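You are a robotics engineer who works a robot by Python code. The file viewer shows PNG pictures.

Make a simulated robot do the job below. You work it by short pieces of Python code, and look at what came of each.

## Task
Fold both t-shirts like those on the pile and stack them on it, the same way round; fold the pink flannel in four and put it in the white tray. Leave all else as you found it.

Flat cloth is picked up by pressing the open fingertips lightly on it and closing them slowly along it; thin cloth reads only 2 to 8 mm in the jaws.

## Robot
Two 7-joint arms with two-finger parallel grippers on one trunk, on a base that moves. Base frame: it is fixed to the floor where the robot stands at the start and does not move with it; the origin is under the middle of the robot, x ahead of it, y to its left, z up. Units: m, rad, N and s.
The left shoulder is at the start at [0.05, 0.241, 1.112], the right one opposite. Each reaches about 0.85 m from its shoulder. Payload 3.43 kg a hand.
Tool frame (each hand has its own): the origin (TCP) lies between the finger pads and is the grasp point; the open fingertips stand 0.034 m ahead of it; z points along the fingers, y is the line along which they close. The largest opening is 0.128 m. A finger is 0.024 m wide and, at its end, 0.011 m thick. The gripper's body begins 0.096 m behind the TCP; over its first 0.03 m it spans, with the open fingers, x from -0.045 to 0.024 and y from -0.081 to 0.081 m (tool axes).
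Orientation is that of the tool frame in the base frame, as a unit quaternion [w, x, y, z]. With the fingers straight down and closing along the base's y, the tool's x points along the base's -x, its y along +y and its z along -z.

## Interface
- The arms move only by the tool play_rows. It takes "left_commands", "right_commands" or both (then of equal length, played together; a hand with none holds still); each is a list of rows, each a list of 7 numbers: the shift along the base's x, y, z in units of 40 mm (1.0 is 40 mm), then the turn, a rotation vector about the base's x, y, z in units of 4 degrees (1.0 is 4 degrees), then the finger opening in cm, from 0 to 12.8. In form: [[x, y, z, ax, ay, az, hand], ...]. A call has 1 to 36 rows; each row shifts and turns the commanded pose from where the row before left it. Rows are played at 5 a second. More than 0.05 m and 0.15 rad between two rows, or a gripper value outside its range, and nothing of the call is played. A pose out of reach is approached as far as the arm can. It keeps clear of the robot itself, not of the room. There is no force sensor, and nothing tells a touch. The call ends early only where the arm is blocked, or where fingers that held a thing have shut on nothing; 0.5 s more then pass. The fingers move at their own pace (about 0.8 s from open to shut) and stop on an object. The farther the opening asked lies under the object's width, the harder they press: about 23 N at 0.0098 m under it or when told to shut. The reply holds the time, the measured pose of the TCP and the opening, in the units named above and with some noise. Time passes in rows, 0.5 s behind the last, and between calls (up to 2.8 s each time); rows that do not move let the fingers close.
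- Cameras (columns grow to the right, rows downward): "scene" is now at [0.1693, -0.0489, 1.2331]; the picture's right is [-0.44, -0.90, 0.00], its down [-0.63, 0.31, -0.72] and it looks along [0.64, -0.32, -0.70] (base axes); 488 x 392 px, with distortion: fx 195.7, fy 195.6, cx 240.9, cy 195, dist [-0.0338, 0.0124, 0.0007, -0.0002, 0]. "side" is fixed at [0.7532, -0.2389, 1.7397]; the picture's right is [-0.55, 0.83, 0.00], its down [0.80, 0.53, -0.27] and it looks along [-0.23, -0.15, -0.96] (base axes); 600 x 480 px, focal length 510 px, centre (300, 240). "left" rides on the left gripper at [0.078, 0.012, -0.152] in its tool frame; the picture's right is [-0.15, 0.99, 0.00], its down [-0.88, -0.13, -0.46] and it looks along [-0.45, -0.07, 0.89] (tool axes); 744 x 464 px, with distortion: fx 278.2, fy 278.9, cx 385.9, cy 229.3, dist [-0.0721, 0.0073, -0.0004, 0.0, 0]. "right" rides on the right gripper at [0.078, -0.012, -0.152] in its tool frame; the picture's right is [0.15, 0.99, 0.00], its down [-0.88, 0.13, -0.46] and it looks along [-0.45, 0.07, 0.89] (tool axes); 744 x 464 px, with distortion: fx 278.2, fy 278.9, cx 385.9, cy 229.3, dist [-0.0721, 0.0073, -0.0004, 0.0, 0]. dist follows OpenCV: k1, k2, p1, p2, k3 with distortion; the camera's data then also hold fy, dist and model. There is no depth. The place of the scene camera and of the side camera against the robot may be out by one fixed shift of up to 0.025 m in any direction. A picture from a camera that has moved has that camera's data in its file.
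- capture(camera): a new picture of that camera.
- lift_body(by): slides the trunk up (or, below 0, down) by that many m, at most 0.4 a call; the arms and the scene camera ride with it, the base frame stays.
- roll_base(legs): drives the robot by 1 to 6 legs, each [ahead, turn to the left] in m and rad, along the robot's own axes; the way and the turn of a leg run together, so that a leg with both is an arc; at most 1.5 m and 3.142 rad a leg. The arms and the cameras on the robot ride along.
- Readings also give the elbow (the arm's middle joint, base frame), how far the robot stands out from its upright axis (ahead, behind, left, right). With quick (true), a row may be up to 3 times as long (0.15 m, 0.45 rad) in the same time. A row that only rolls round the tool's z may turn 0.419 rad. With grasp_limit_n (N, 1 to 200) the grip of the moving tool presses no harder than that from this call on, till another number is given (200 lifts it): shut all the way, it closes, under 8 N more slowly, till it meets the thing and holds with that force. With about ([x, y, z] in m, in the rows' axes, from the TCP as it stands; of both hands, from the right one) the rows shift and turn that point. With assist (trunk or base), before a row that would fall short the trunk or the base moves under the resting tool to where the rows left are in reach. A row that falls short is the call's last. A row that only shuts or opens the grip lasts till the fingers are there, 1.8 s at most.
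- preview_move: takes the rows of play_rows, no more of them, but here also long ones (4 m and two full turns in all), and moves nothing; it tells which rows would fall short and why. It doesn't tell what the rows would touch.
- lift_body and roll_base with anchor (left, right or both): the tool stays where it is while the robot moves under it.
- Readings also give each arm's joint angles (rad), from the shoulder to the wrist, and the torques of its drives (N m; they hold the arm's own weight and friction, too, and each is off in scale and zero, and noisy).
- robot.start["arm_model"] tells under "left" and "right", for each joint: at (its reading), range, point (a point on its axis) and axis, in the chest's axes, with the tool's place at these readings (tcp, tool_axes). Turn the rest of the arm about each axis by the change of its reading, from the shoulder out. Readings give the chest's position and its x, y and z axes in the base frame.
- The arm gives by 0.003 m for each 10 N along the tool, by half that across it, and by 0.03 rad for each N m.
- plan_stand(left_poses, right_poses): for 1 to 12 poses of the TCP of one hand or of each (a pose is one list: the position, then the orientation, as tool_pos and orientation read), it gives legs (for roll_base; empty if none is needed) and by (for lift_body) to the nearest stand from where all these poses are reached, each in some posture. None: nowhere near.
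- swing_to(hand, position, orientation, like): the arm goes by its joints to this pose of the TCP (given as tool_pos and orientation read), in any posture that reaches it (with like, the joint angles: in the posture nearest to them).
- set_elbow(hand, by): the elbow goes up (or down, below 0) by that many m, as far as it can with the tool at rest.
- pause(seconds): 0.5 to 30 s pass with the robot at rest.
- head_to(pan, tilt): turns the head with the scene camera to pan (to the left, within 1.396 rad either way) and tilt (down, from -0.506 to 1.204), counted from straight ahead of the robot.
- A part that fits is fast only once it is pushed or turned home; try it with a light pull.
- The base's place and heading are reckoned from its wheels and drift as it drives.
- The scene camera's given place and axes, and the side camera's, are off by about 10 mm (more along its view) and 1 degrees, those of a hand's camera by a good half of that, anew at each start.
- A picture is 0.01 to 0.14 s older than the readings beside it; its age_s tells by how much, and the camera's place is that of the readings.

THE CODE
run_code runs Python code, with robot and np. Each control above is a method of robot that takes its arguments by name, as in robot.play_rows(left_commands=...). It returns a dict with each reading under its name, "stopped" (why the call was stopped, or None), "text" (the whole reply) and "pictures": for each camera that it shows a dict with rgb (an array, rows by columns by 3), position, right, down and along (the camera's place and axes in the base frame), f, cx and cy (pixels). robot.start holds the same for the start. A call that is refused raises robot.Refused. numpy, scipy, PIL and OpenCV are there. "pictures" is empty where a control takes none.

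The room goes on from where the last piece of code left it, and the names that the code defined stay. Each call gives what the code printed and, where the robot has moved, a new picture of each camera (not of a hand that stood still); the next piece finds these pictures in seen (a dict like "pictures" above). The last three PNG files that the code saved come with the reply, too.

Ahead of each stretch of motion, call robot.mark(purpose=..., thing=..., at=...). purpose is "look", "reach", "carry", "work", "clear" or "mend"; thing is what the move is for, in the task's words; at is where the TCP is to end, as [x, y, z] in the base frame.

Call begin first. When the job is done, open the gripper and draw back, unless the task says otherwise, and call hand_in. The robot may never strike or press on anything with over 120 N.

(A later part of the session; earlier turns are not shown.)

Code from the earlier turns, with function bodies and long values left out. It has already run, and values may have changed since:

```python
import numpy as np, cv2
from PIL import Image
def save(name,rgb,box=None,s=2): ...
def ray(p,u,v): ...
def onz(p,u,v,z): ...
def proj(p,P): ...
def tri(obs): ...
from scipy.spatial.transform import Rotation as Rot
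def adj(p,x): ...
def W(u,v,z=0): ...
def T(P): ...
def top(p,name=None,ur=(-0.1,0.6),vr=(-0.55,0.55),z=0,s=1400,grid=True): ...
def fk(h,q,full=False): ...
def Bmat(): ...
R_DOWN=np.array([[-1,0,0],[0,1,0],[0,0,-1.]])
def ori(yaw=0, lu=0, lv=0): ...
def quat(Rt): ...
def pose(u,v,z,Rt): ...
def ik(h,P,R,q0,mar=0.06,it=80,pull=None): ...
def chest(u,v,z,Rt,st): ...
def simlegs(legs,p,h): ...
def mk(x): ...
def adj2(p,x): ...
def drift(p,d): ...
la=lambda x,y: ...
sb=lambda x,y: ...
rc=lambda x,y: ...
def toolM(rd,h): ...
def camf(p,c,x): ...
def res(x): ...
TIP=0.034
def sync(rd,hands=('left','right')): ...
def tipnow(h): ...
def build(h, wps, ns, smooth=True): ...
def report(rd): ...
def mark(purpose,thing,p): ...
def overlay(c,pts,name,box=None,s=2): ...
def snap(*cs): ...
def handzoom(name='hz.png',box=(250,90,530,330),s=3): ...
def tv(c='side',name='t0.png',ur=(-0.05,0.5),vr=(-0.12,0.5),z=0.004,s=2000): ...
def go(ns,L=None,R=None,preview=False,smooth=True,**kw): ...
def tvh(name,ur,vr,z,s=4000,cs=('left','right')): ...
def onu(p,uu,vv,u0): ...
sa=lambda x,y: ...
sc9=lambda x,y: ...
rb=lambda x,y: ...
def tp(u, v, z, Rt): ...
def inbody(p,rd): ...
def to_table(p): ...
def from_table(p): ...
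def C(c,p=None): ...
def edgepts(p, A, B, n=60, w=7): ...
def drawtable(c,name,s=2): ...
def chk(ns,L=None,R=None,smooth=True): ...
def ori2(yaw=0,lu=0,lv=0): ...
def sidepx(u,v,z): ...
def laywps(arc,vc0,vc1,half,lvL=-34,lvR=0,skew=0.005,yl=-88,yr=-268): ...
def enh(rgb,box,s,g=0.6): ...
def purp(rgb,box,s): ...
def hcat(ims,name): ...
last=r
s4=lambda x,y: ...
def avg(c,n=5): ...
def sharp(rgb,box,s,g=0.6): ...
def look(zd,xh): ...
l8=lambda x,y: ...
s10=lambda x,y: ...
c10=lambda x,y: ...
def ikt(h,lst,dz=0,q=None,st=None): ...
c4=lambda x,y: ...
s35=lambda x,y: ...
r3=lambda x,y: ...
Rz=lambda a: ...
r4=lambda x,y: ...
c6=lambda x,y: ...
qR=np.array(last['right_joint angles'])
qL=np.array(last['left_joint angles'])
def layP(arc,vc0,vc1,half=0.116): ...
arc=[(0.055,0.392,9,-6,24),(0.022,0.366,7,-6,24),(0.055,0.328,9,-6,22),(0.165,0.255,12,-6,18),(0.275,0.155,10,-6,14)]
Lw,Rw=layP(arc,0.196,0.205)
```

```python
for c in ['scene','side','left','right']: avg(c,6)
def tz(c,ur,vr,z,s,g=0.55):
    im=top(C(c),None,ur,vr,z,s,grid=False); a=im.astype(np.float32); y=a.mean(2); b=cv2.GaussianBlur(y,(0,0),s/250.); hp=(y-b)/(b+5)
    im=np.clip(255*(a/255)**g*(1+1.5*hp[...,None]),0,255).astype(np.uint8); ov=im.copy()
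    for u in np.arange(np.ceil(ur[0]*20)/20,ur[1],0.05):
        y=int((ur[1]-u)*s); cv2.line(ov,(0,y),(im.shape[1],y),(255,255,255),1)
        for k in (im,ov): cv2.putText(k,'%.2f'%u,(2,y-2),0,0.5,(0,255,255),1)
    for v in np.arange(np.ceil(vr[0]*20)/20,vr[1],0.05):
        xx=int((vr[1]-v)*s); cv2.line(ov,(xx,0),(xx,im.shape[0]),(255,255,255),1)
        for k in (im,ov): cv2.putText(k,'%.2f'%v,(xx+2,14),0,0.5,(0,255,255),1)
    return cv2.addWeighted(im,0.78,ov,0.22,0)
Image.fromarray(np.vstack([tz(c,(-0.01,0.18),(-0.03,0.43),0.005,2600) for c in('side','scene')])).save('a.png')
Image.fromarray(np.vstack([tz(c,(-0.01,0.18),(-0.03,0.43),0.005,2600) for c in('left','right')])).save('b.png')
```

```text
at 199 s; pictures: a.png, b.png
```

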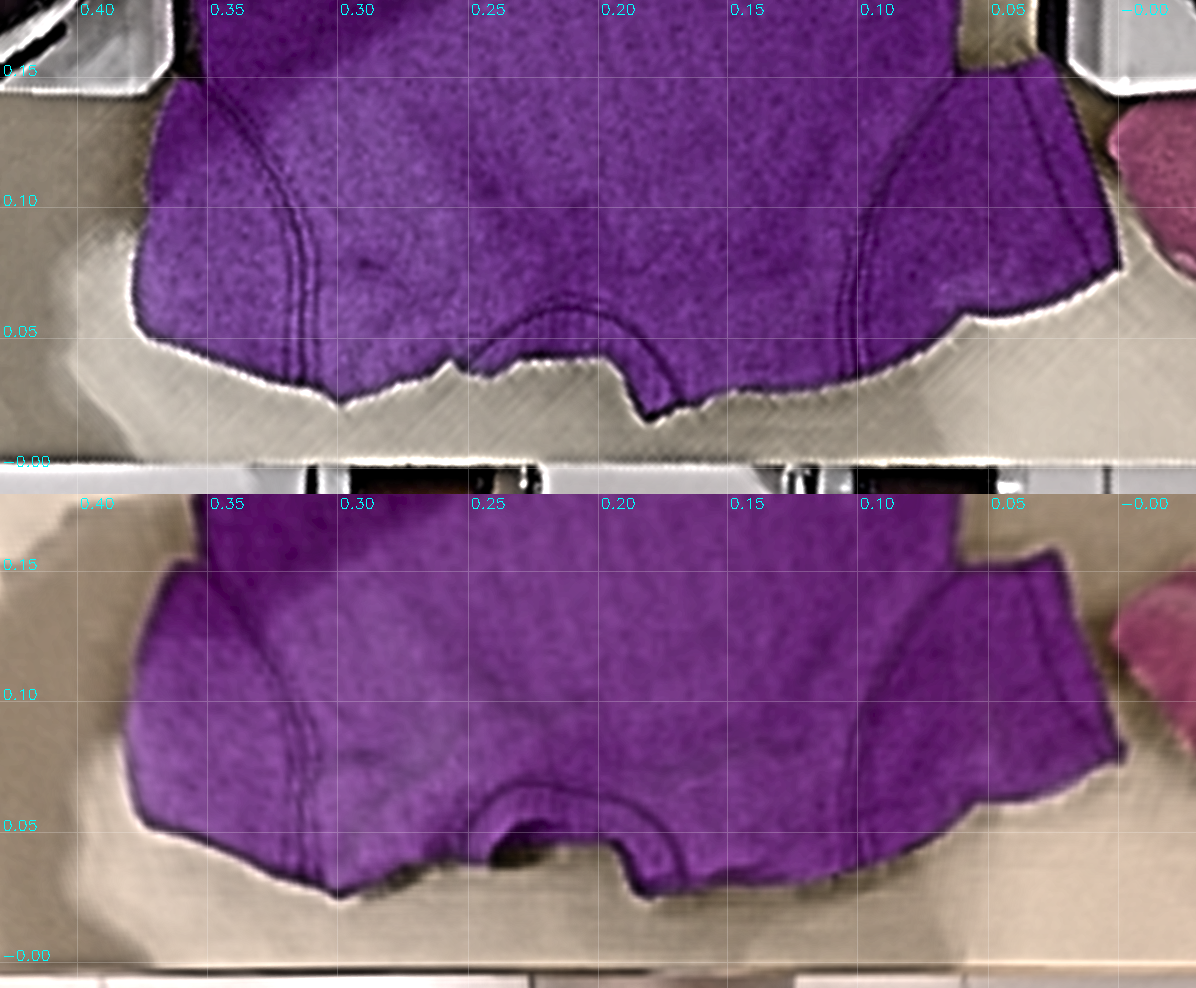

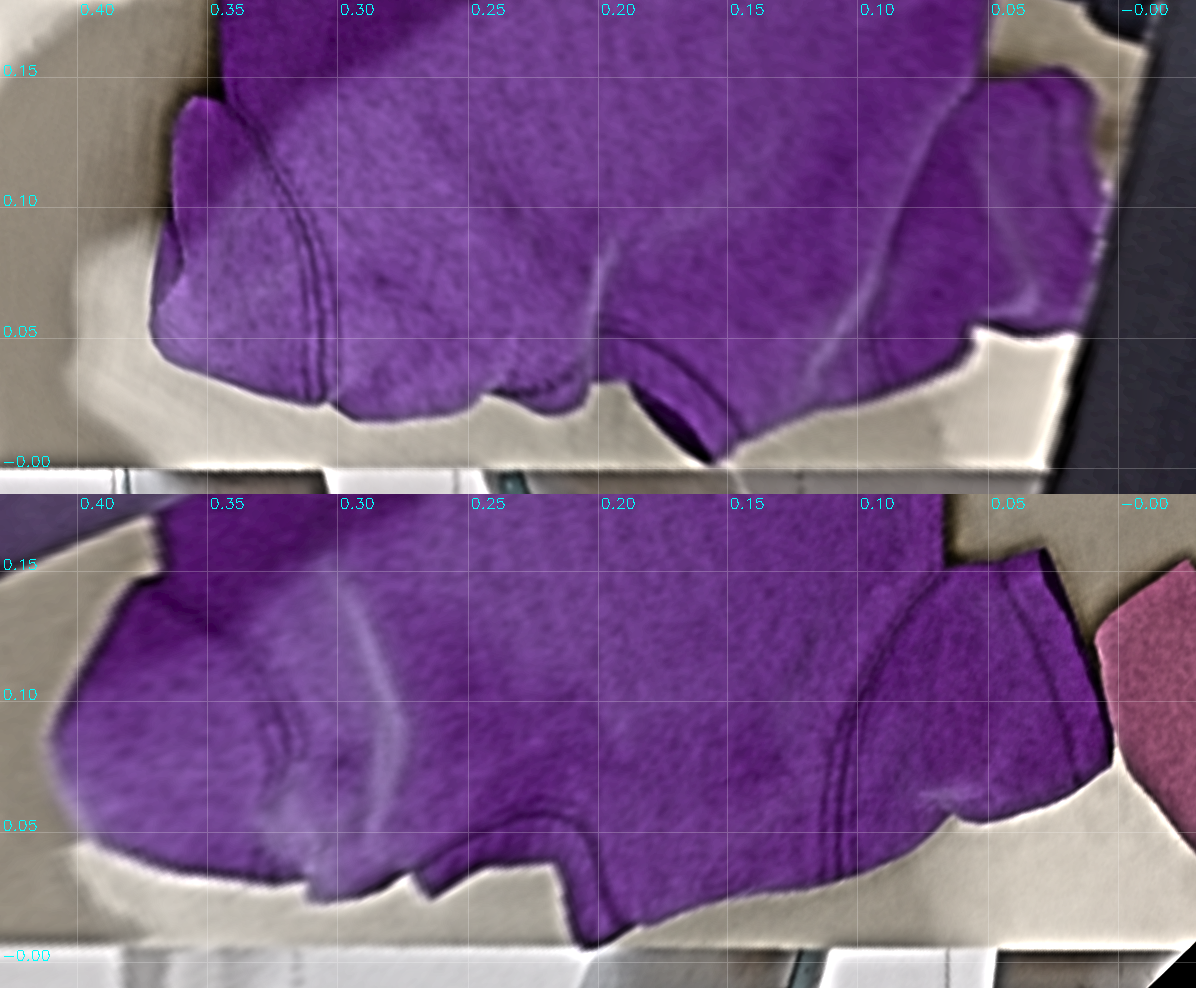

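```python
arc=[(0.335,0.085,8,-6,14),(0.368,0.030,5,-6,12),(0.376,0.012,5,-6,12)]
Lw,Rw=layP(arc,0.207,0.208)
for w,s in ((Lw,1),(Rw,-1)):
    R_=w[-1][1]; v=w[-1][0][1]
    w.append((None,None,0.03))
    w.append(([0.415,v,0.018],ori2(-90 if s>0 else -270,14,-6 if s>0 else 12),0.034))
    w.append(([0.405,v,0.075],None,0.036))
print(chk([4,4,3,3,4,4],Lw,Rw))
mark('carry','purple t-shirt',(0.376,0.208,0.012))
r=go([4,4,3],Lw[:3],Rw[:3])
mark('clear','purple t-shirt',(0.405,0.208,0.075))
r=go([3,4,4],Lw[3:],Rw[3:])
snap('scene','side')
hcat([tz('side',(-0.03,0.5),(-0.06,0.46),0.005,1300),tz('scene',(-0.03,0.5),(-0.06,0.46),0.005,1300)],'a.png')
```

```text
every row is in reach
left tip [0.3755 0.3249 0.0129] err [-0.4  1.   0.9] rot 0.3 w 0.0028 q [ 1.57  0.47 -1.75  1.16  1.67 -1.27 -0.9 ] tq [11.3  1.4  4.5 -0.3  0.1 -0.1  0. ] elb [0.11 0.53 0.33]
right tip [0.3767 0.0921 0.0133] err [0.7 0.2 1.3] rot 0.2 w 0.0028 q [ 1.74  0.25 -2.13  1.1  -1.05  1.    2.24] tq [14.  -0.8  3.4 -2.5 -0.2 -0.  -0.1] elb [ 0.13 -0.14  0.38]
t 201.3 stopped None
left tip [0.4048 0.3246 0.0757] err [-0.   0.7  0.7] rot 0.3 w 0.0363 q [ 1.68  0.51 -1.75  1.26  1.61 -1.23 -0.84] tq [11.  -0.1  5.5 -1.2 -0.2  0.1  0. ] elb [0.1  0.54 0.36]
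right tip [0.4047 0.0917 0.0754] err [-0.2 -0.3  0.4] rot 0.3 w 0.0357 q [ 1.89  0.28 -2.16  1.21 -1.1   0.93  2.31] tq [15.1  0.   4.6 -3.9 -0.1 -0.3 -0.1] elb [ 0.12 -0.15  0.42]
t 214.4 stopped None
at 214 s; pictures: scene, right, left, side, a.png
```

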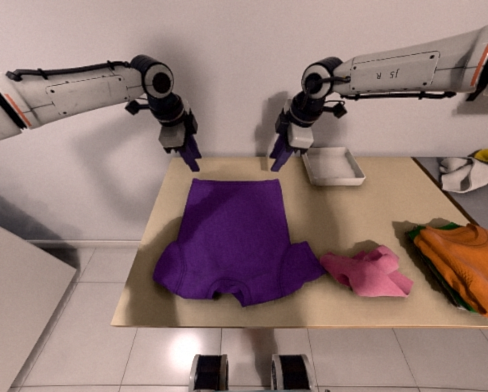

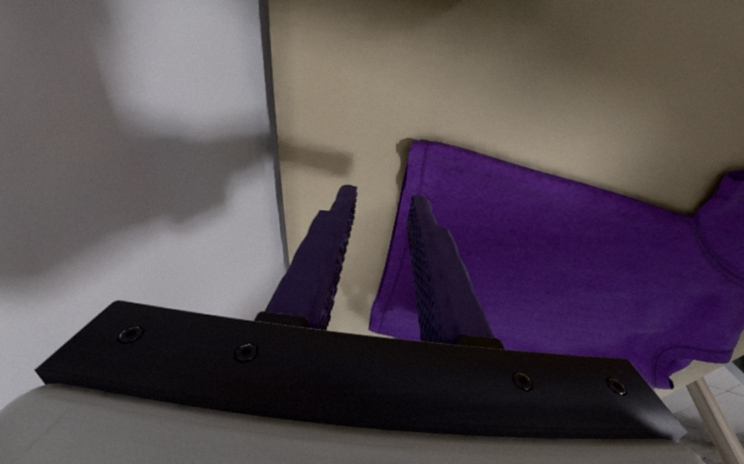

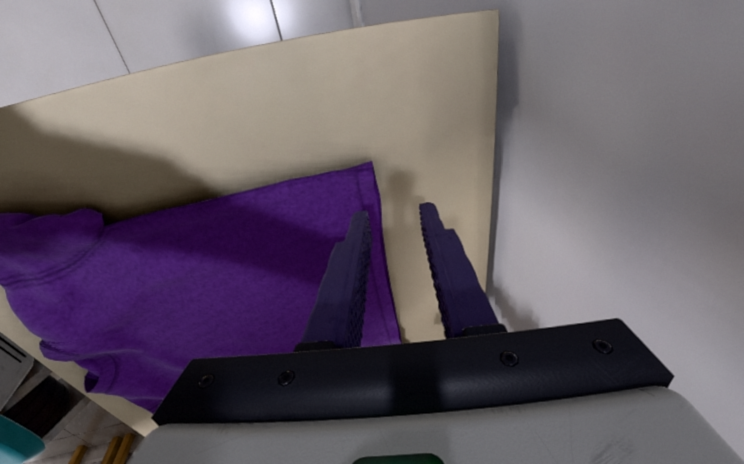

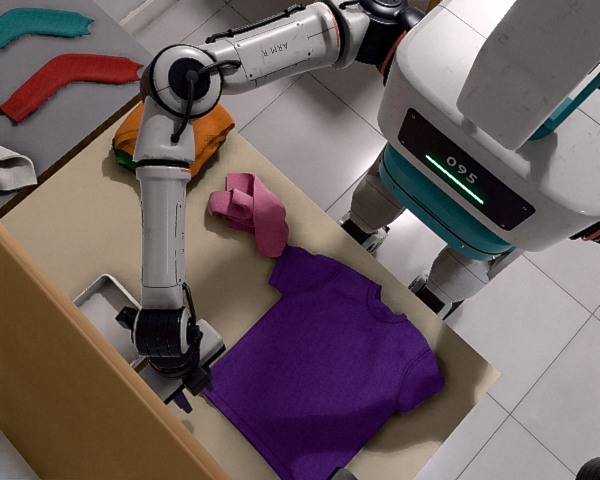

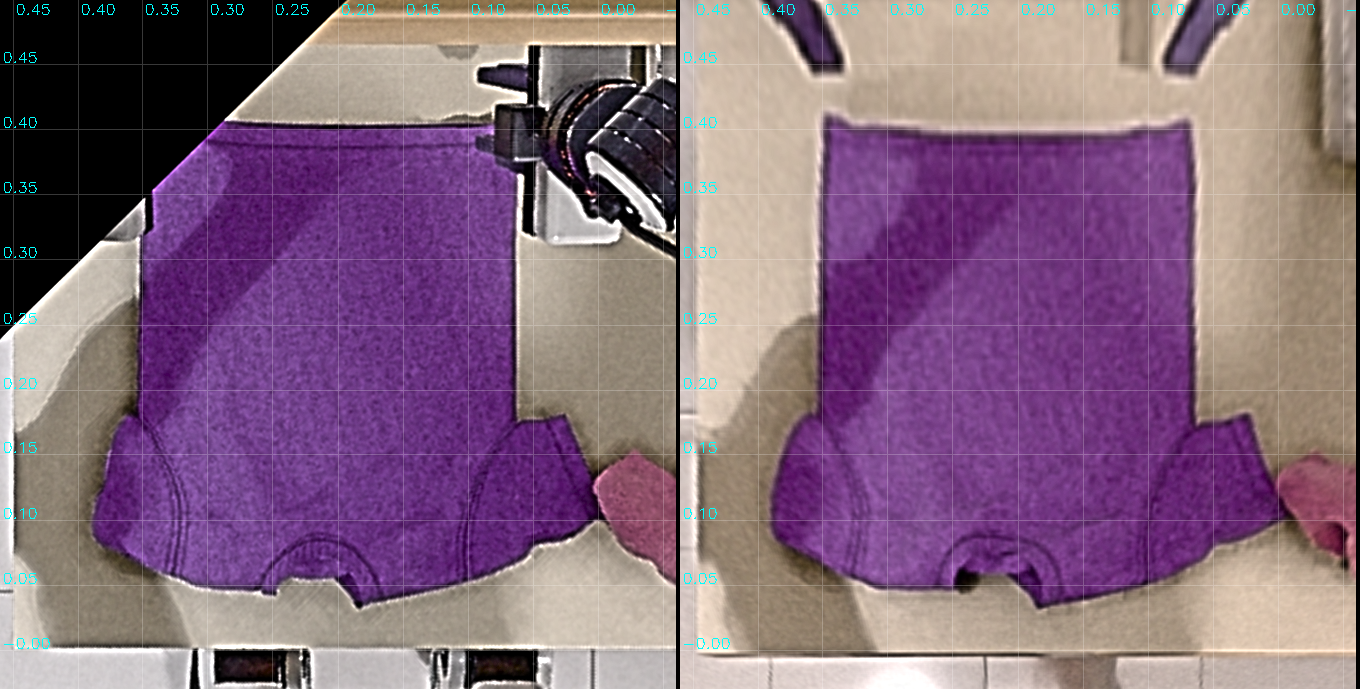

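```python
b=T(last['chest position']); zc=last['chest position'][2]
def ike(h,u,v,z,Rm,hd,q):
    p=np.array([u,v,z])-TIP*Rm[:,2]; P,R=chest(*p,Rm,(b[0],b[1],hd,zc)); q,e=ik(h,P,R,q); return round(e,3),q.round(2)
qR=np.array(last['right_joint angles']); qR[6]=0.7
qL=np.array(last['left_joint angles']); qL[6]=0.7
for hd in (0,10,15,20,25):
    print('hd',hd,[(lu,ike('right',0.382,0.345,0.003,ori2(-180,lu,0),hd,qR)[0]) for lu in (0,5,10,15,20)], ike('right',0.382,0.345,0.003,ori2(-180,12,0),hd,qR)[1], 'L', ike('left',0.13,0.38,0.003,ori2(0,0,0),hd,qL))
for hd in (0,-5,-10,-15,-20):
    print('hd',hd,[(lu,ike('left',0.382,0.07,0.003,ori2(0,lu,0),hd,qL)[0]) for lu in (0,5,10,15,20)], ike('left',0.382,0.07,0.003,ori2(0,12,0),hd,qL)[1], 'R', ike('right',0.135,0.02,0.003,ori2(-180,10,0),hd,qR), ike('right',0.135,0.235,0.025,ori2(-180,10,-30),hd,qR))
for c in ['scene','side','left','right']: avg(c,5)
hcat([tz('side',(0.02,0.22),(0.27,0.44),0.008,3000),tz('left',(0.02,0.22),(0.27,0.44),0.008,3000),tz('scene',(0.02,0.22),(0.27,0.44),0.008,3000)],'a.png')
hcat([tz('side',(0.02,0.22),(-0.06,0.12),0.006,3000),tz('scene',(0.02,0.22),(-0.06,0.12),0.006,3000)],'b.png')
hcat([tz('left',(0.28,0.44),(0.24,0.40),0.005,3500),tz('right',(0.28,0.44),(0.02,0.18),0.005,3500)],'c.png')
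```

```text
hd 0 [(0, np.float64(0.086)), (5, np.float64(0.074)), (10, np.float64(0.064)), (15, np.float64(0.056)), (20, np.float64(0.047))] [ 1.38 -0.34 -1.46  0.64 -2.01  1.32  1.03] L (np.float64(0.0), array([ 1.68,  0.98, -1.93,  2.21,  1.46, -1.32,  1.24]))
hd 10 [(0, np.float64(0.042)), (5, np.float64(0.029)), (10, np.float64(0.017)), (15, np.float64(0.006)), (20, np.float64(0.0))] [ 1.44 -0.34 -1.57  0.43 -1.84  1.33  0.98] L (np.float64(0.0), array([ 1.66,  0.72, -1.89,  2.05,  1.51, -1.31,  1.15]))
hd 15 [(0, np.float64(0.024)), (5, np.float64(0.01)), (10, np.float64(0.0)), (15, np.float64(0.0)), (20, np.float64(0.0))] [ 1.63 -0.29 -2.28  0.53 -1.08  1.17  1.02] L (np.float64(0.0), array([ 1.65,  0.6 , -1.87,  1.97,  1.54, -1.31,  1.1 ]))
hd 20 [(0, np.float64(0.007)), (5, np.float64(0.0)), (10, np.float64(0.0)), (15, np.float64(0.0)), (20, np.float64(0.0))] [ 1.72 -0.13 -2.31  0.79 -1.09  1.09  1.15] L (np.float64(0.0), array([ 1.64,  0.48, -1.85,  1.88,  1.56, -1.31,  1.04]))
hd 25 [(0, np.float64(0.0)), (5, np.float64(0.0)), (10, np.float64(0.0)), (15, np.float64(0.0)), (20, np.float64(0.0))] [ 1.79  0.01 -2.35  0.98 -1.11  1.03  1.25] L (np.float64(0.0), array([ 1.63,  0.37, -1.84,  1.79,  1.57, -1.32,  0.98]))
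hd 0 [(0, np.float64(0.033)), (5, np.float64(0.019)), (10, np.float64(0.005)), (15, np.float64(0.0)), (20, np.float64(0.0))] [ 1.48 -0.34 -1.73  0.5   1.48 -1.3   0.87] R (np.float64(0.0), array([ 2.21,  0.35, -2.51,  2.3 , -1.73,  0.72,  1.81])) (np.float64(0.025), array([ 1.45, -0.34, -1.7 ,  1.34, -1.77,  1.95,  1.72]))
hd -5 [(0, np.float64(0.014)), (5, np.float64(0.0)), (10, np.float64(0.0)), (15, np.float64(0.0)), (20, np.float64(0.0))] [ 1.54 -0.15 -1.82  0.76  1.55 -1.27  1.03] R (np.float64(0.0), array([ 2.21,  0.23, -2.48,  2.22, -1.64,  0.67,  1.72])) (np.float64(0.047), array([ 1.41, -0.34, -1.66,  1.38, -1.85,  1.95,  1.67]))
hd -10 [(0, np.float64(0.0)), (5, np.float64(0.0)), (10, np.float64(0.0)), (15, np.float64(0.0)), (20, np.float64(0.0))] [ 1.57  0.02 -1.83  0.95  1.53 -1.26  1.14] R (np.float64(0.0), array([ 2.18,  0.16, -2.42,  2.14, -1.58,  0.68,  1.62])) (np.float64(0.068), array([ 1.37, -0.34, -1.63,  1.43, -1.92,  1.95,  1.61]))
hd -15 [(0, np.float64(0.0)), (5, np.float64(0.0)), (10, np.float64(0.0)), (15, np.float64(0.0)), (20, np.float64(0.0))] [ 1.59  0.17 -1.85  1.11  1.51 -1.26  1.23] R (np.float64(0.0), array([ 2.14,  0.1 , -2.37,  2.07, -1.52,  0.69,  1.52])) (np.float64(0.089), array([ 1.32, -0.34, -1.6 ,  1.49, -2.  ,  1.95,  1.55]))
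hd -20 [(0, np.float64(0.0)), (5, np.float64(0.0)), (10, np.float64(0.0)), (15, np.float64(0.0)), (20, np.float64(0.0))] [ 1.61  0.32 -1.87  1.25  1.49 -1.26  1.32] R (np.float64(0.0), array([ 2.12,  0.03, -2.32,  1.99, -1.46,  0.71,  1.42])) (np.float64(0.109), array([ 1.27, -0.34, -1.58,  1.54, -2.09,  1.95,  1.49]))
at 214 s; pictures: a.png, b.png, c.png
```

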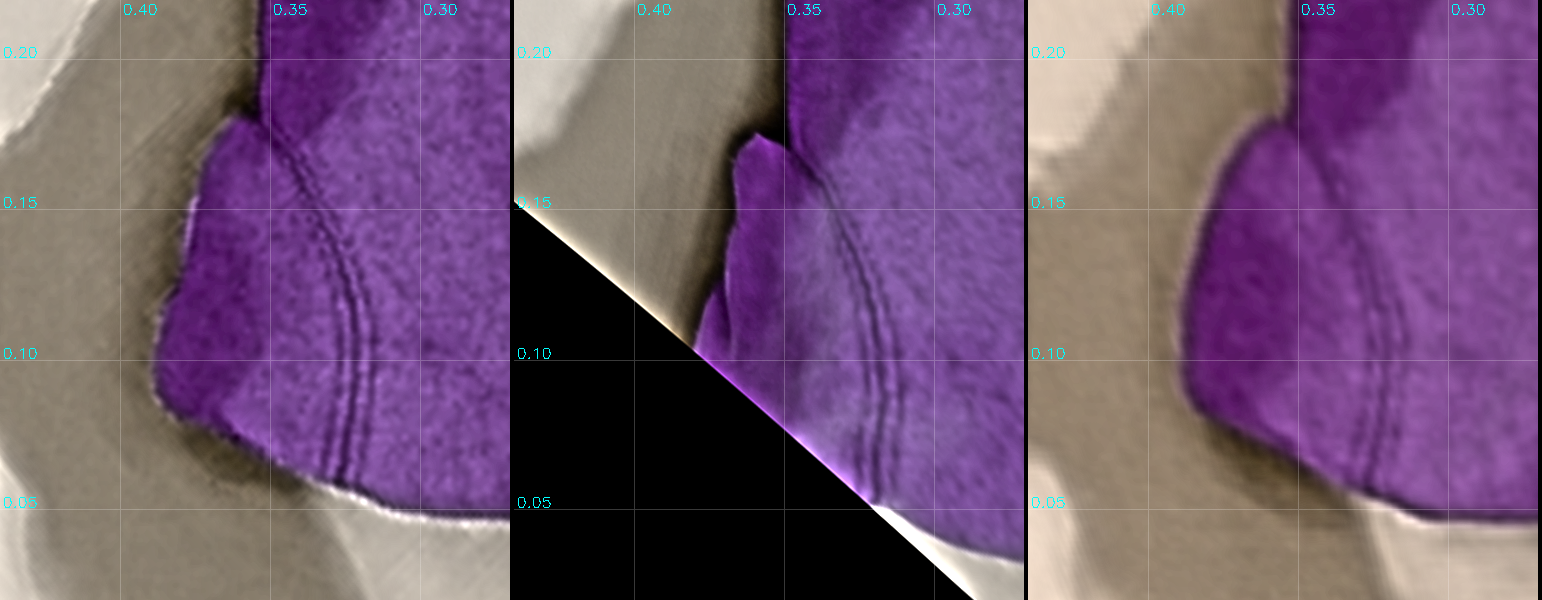

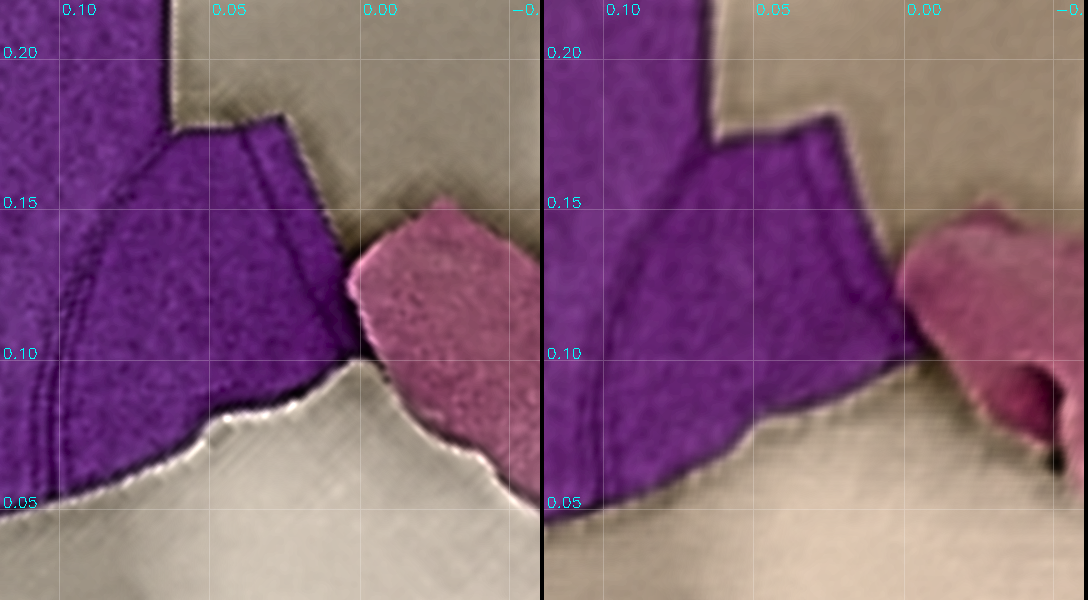

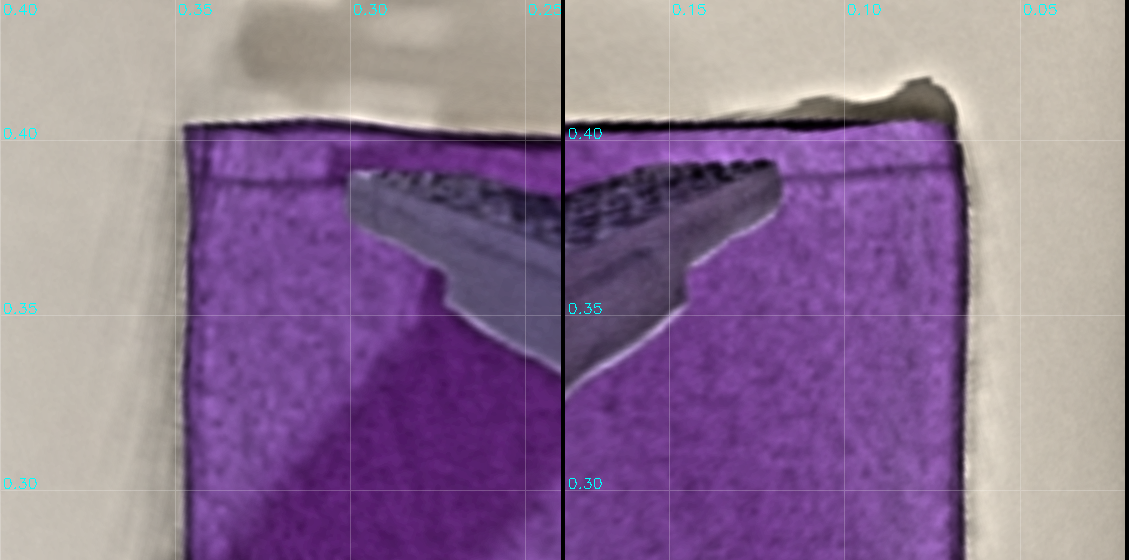

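```python
mark('reach','purple t-shirt',(0.385,0.335,0.003))
r=robot.roll_base(legs=[[0,0.36]]); last=r; sync(r); print(r['stopped']); 
print(tipnow('left')[0],tipnow('right')[0],T(r['chest position']))
print({k:v for k,v in r.items() if 'base' in k or 'head' in k})
def eul(Rm):
    M=Rm@R_DOWN.T; a=Rot.from_matrix(M).as_euler('YXZ',degrees=True); return round(a[2],1),round(-a[0],1),round(a[1],1)
print(eul(tipnow('left')[1]),eul(tipnow('right')[1]))
snap('scene','side','left','right')
hcat([tz('side',(-0.03,0.5),(-0.06,0.46),0.005,1300),tz('right',(-0.03,0.5),(-0.06,0.46),0.005,1300)],'a.png')
```

```text
None
[0.30588104 0.53597208 0.07525513] [0.38847657 0.31866464 0.0752236 ] [-0.2215989   0.16014041  0.33470306]
{'robot x, y, heading': [0.2745, -0.1803, 0.173], 'head pan, tilt': [-0.002, 0.852]}
(np.float64(-70.0), np.float64(14.9), np.float64(-0.9)) (np.float64(111.3), np.float64(8.7), np.float64(16.2))
at 216 s; pictures: scene, right, left, side, a.png
```

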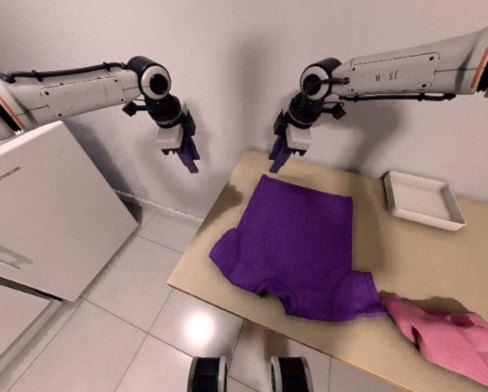

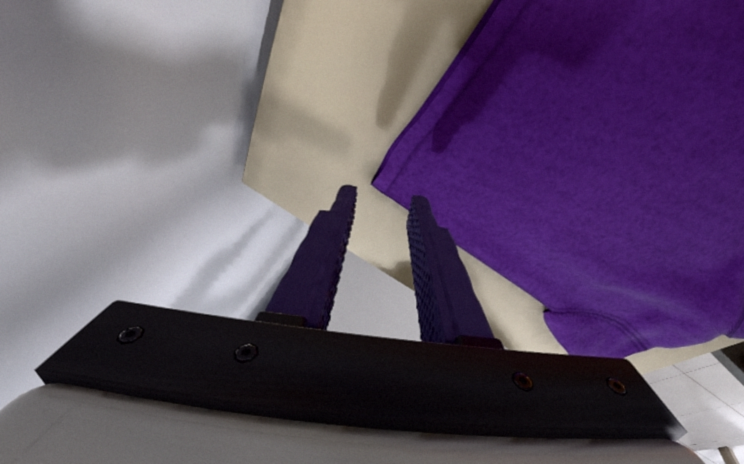

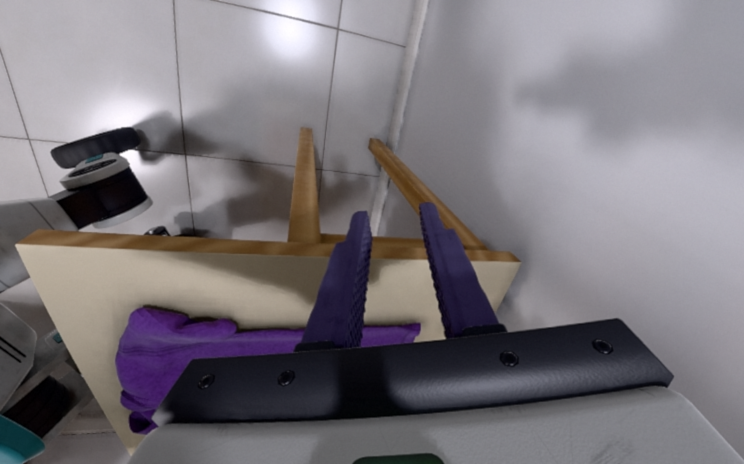

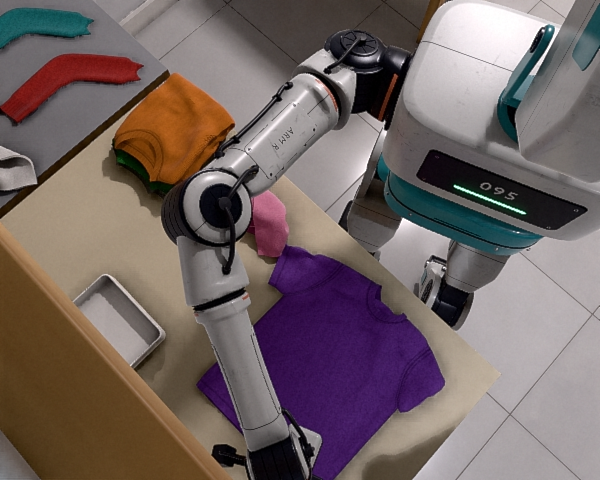

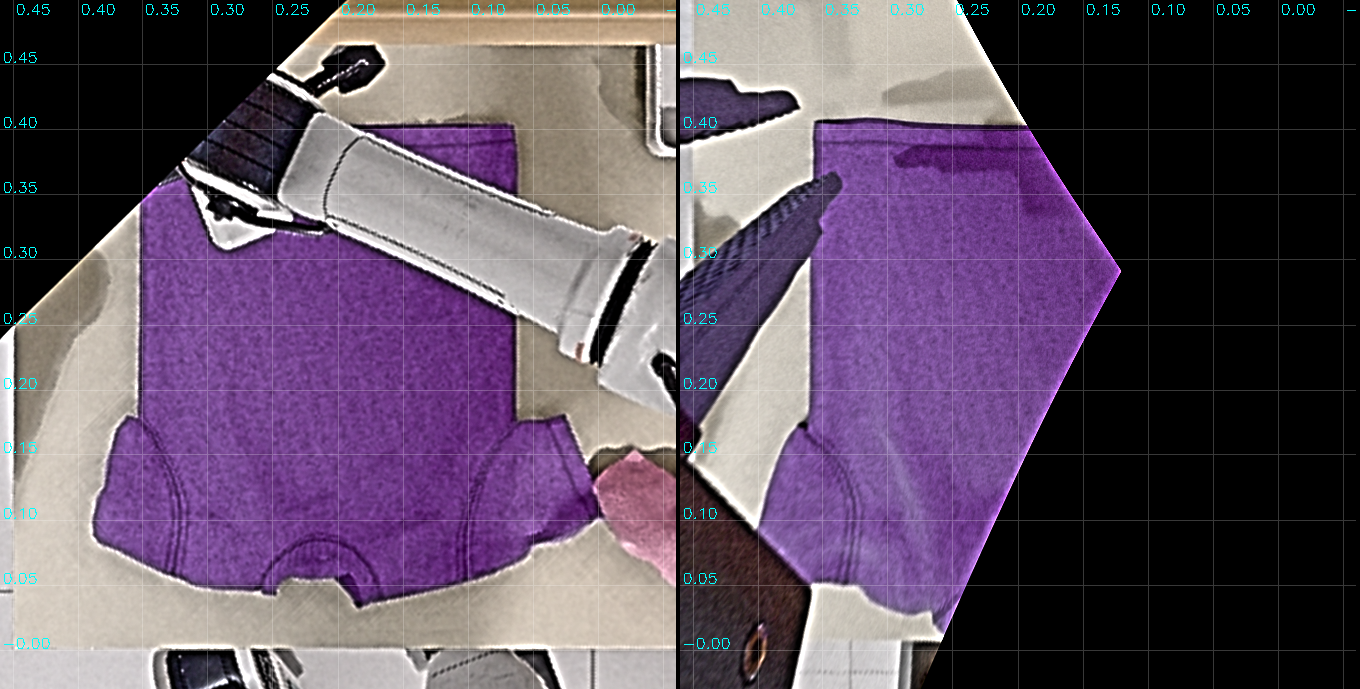

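```python
avg('left',6)
Image.fromarray(sharp(seen['left']['rgb'],(105,290,275,380),8)).save('a.png')
```

```text
at 216 s; pictures: a.png
```

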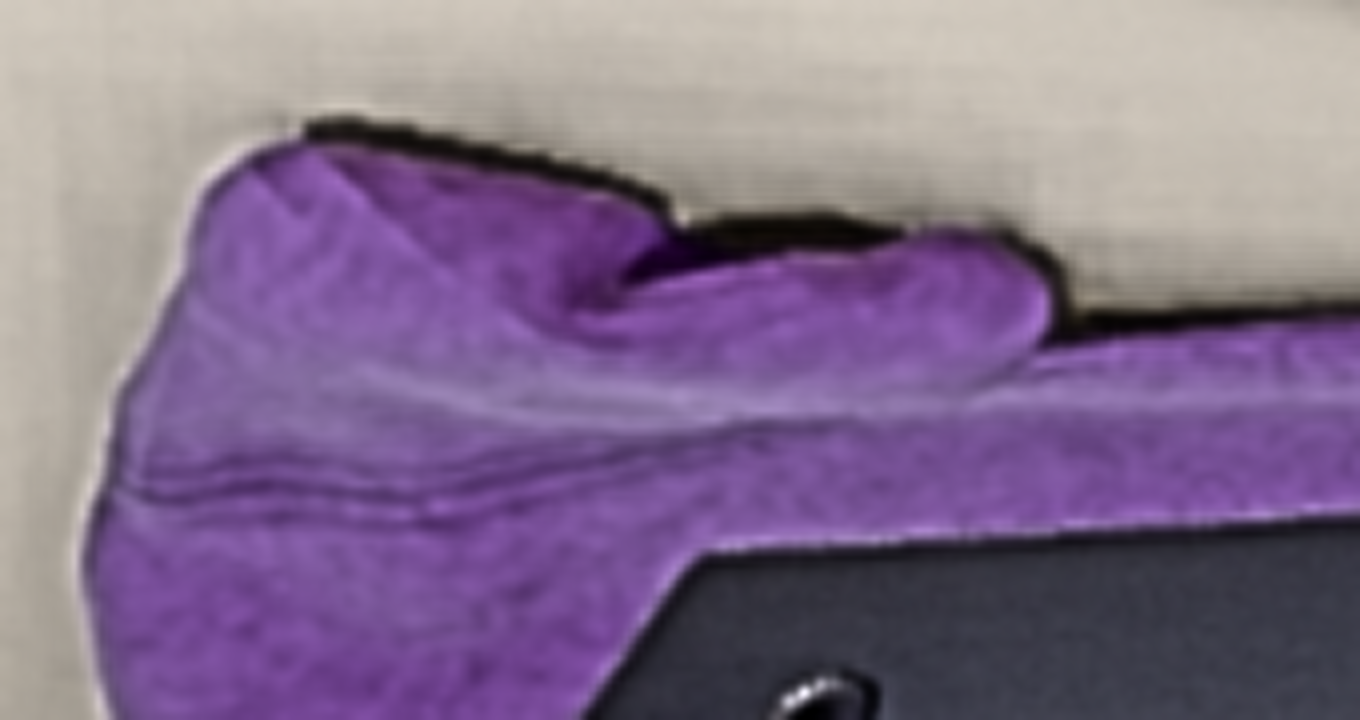

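```python
Lw=[([0.21,0.46,0.085],ori2(-35,6,-3),0.04),([0.118,0.376,0.05],ori2(0,0,-5),0.04)]
Rw=[([0.387,0.328,0.065],ori2(-215,7,8),0.034),([0.386,0.340,0.035],ori2(-180,6,0),0.032)]
print(chk([6,7],Lw,Rw))
mark('reach','purple t-shirt',(0.118,0.376,0.003))
r=go([6,7],Lw,Rw)
snap('left','right')
hcat([tz('left',(0.02,0.22),(0.27,0.44),0.008,3000),tz('right',(0.28,0.48),(0.27,0.44),0.005,3000)],'a.png')
```

```text
every row is in reach
left tip [0.1178 0.3759 0.0501] err [-0.2 -0.2  0.1] rot 0.2 w 0.0394 q [ 1.74  0.54 -1.81  1.93  1.7  -1.31  0.98] tq [ 9.2  0.7  5.1 -0.8  0.2 -0.3  0. ] elb [-0.06  0.63  0.37]
right tip [0.3858 0.3396 0.0351] err [-0.2 -0.4  0.1] rot 0.2 w 0.0325 q [ 1.68 -0.06 -2.08  0.66 -1.18  1.3   1.03] tq [16.  -0.   2.9 -3.1 -0.2 -0.2 -0.2] elb [0.19 0.1  0.36]
t 219.5 stopped None
at 219 s; pictures: scene, right, left, side, a.png
```

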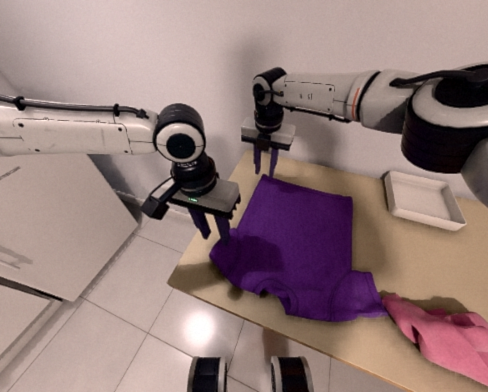

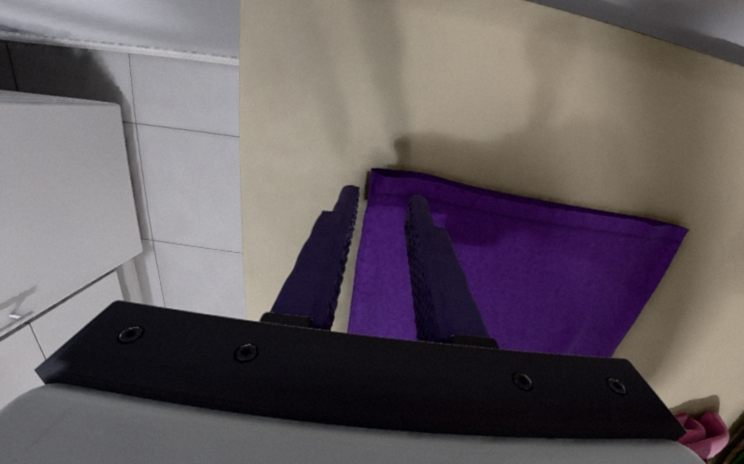

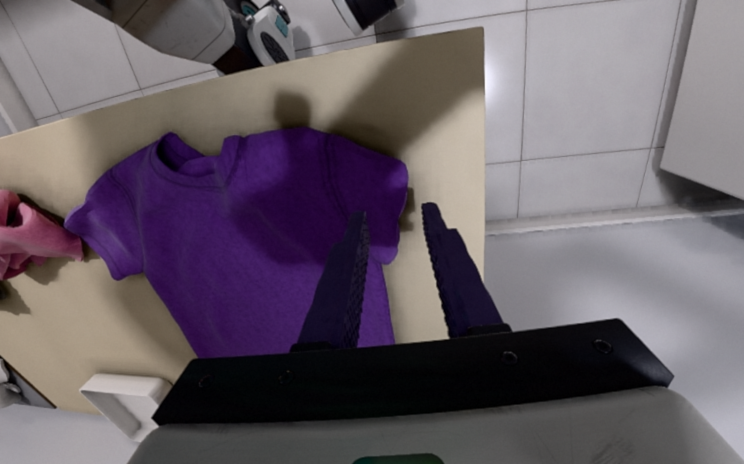

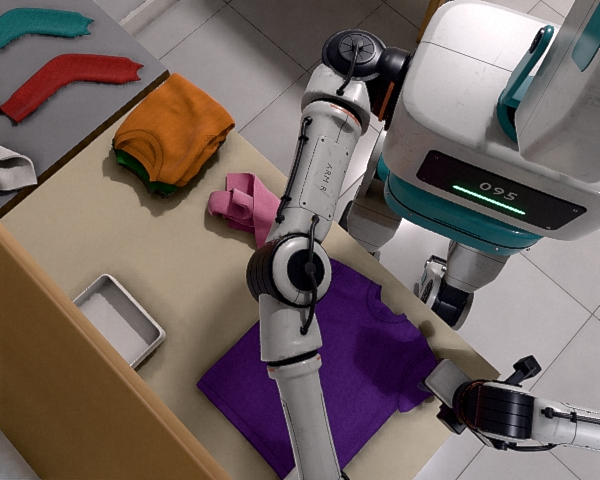

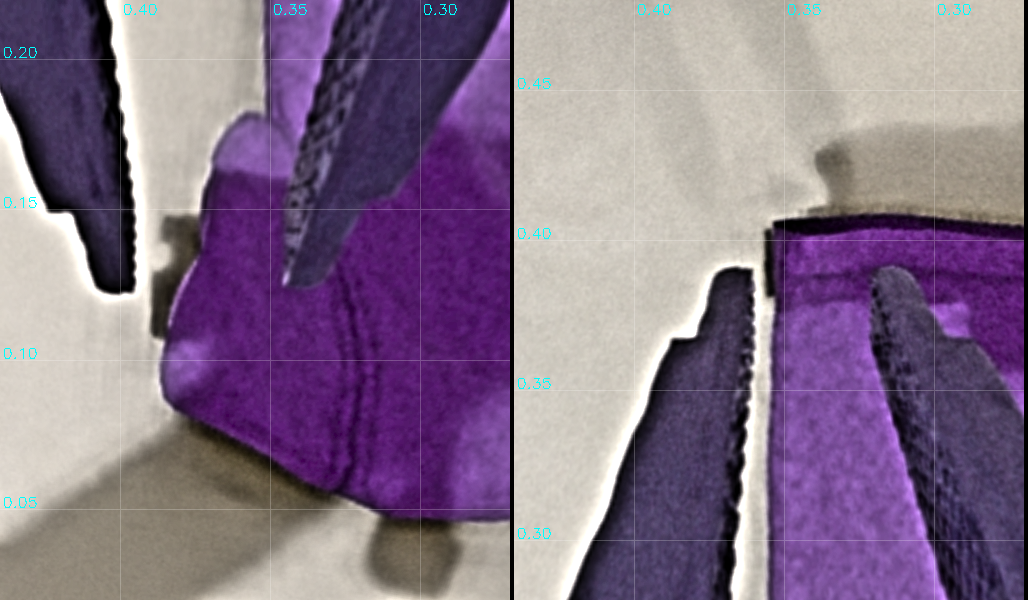

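```python
Lw=[([0.112,0.3745,0.014],ori2(0,0,-7),0.035),([0.112,0.3745,0.0062],None,0.035),([0.112,0.3610,0.0045],ori2(0,0,-4),0.008),(None,None,0.0)]
Rw=[([0.387,0.3395,0.012],ori2(-180,5,-1),0.030),([0.387,0.3395,0.004],None,0.030),([0.387,0.3270,0.004],None,0.005),(None,None,0.0)]
r=go([3,3,7,2],Lw,Rw,smooth=False)
```

```text
left tip [0.1125 0.3618 0.0075] err [0.3 0.8 3. ] rot 0.3 w 0.0037 q [ 1.66  0.48 -1.87  1.93  1.59 -1.24  1.06] tq [7.6 0.4 4.  0.4 0.2 0.2 0.1] elb [-0.05  0.62  0.36]
right tip [0.3874 0.3266 0.0066] err [ 0.4 -0.5  2.6] rot 0.3 w 0.0028 q [ 1.62 -0.05 -2.09  0.64 -1.19  1.28  1.01] tq [13.7 -0.5  1.9 -2.6 -0.2 -0.  -0.1] elb [0.19 0.1  0.34]
t 223.7 stopped None
at 224 s; pictures: scene, right, left, side
```

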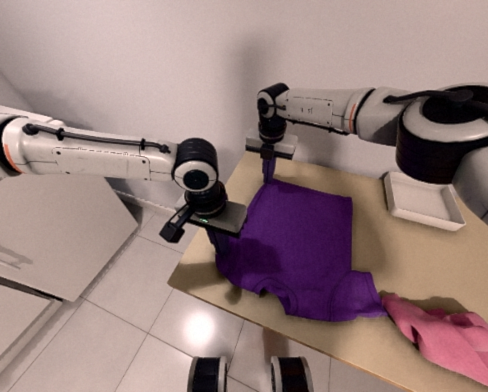

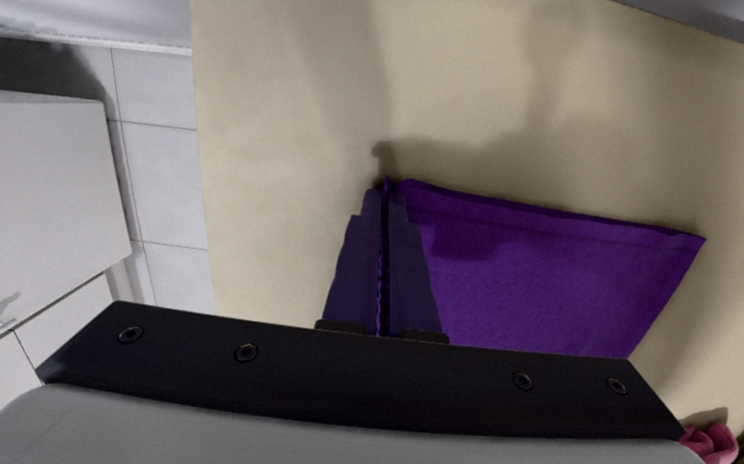

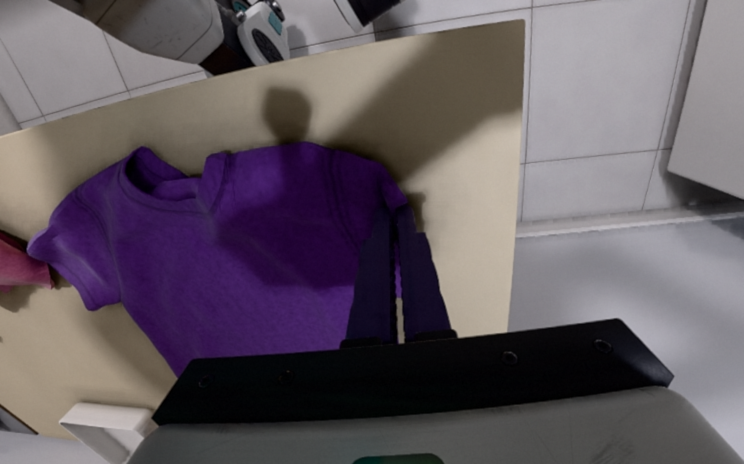

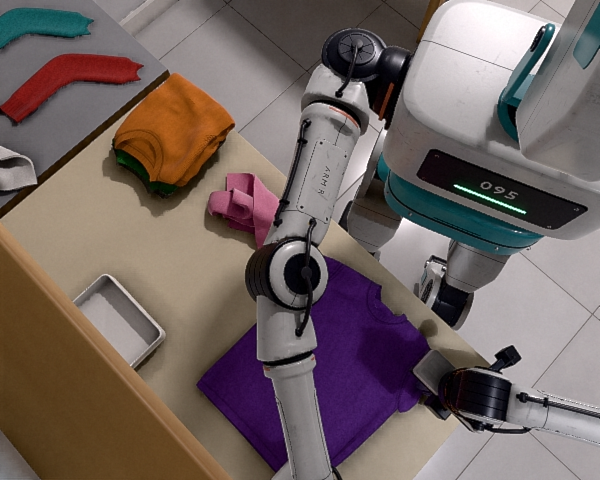

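```python
def sidefold(p0,v1,yaw,lu,lv0,lv1,peak,zend,u1=None,sh=(0.22,0.55,0.85,1.0)):
    u0,v0=p0; u1=u0 if u1 is None else u1; w=[]
    zs=[0.012+(peak-0.012)*0.68,peak,zend+(peak-zend)*0.62,zend]
    for f,z in zip(sh,zs):
        w.append(([u0+(u1-u0)*f,v0+(v1-v0)*f,z],ori2(yaw,lu,lv0+(lv1-lv0)*f)))
    return w
for l1,l2 in ((30,30),(20,35),(15,35),(8,35),(0,35)):
    Lw=sidefold((0.112,0.361),0.222,0,0,-4,l1,0.068,0.026)
    Rw=sidefold((0.387,0.327),0.259,-180,5,-1,l2,0.046,0.022)
    print(l1,l2,chk([4,4,4,3],Lw,Rw))
```

```text
30 30 left hand would fall short: row 13, 14, 15 (row 13: the arm would meet the robot's body; short by 0.01 m and 0.017 rad; no clear posture reaches the last pose from here; it does with the tool turned by [-0.262, 0.052, 0.0] rad about the base axes; with assist 
20 35 every row is in reach
15 35 every row is in reach
8 35 every row is in reach
0 35 every row is in reach
at 224 s; pictures: scene, side
```

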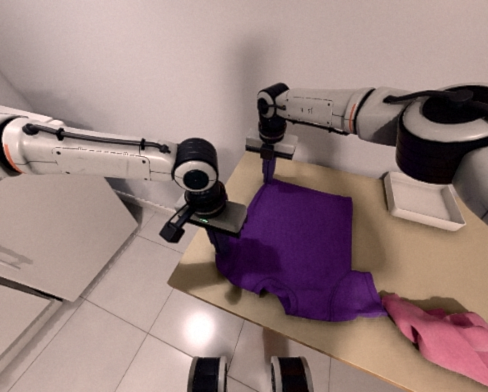

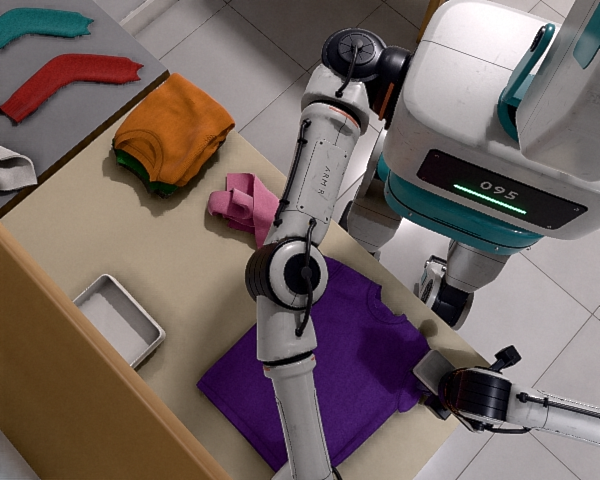

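```python
Lw=sidefold((0.112,0.361),0.222,0,0,-4,18,0.068,0.026)
Rw=sidefold((0.387,0.327),0.259,-180,5,-1,35,0.046,0.022)
mark('work','purple t-shirt',(0.112,0.222,0.026))
r=go([4,4,4,3],Lw,Rw)
snap('left','right','side')
hcat([tz('left',(0.0,0.3),(0.1,0.40),0.008,2000),tz('right',(0.18,0.48),(0.1,0.40),0.008,2000)],'a.png')
```

```text
left tip [0.1121 0.2231 0.0265] err [0.1 1.2 0.6] rot 0.3 w 0.0037 q [ 1.75 -0.26 -1.87  1.57  1.7  -1.54  1.42] tq [ 7.5  2.4  4.7 -0.7 -0.  -0.5 -0. ] elb [0.04 0.42 0.38]
right tip [0.3881 0.2584 0.0219] err [ 0.9 -0.6 -0.1] rot 0.4 w 0.0025 q [ 1.61  0.72 -1.94  1.42 -1.14  0.69  0.83] tq [13.6 -1.2  5.9 -1.2  0.  -0.6 -0.1] elb [ 0.21 -0.13  0.34]
t 227.2 stopped None
at 227 s; pictures: scene, right, left, side, a.png
```

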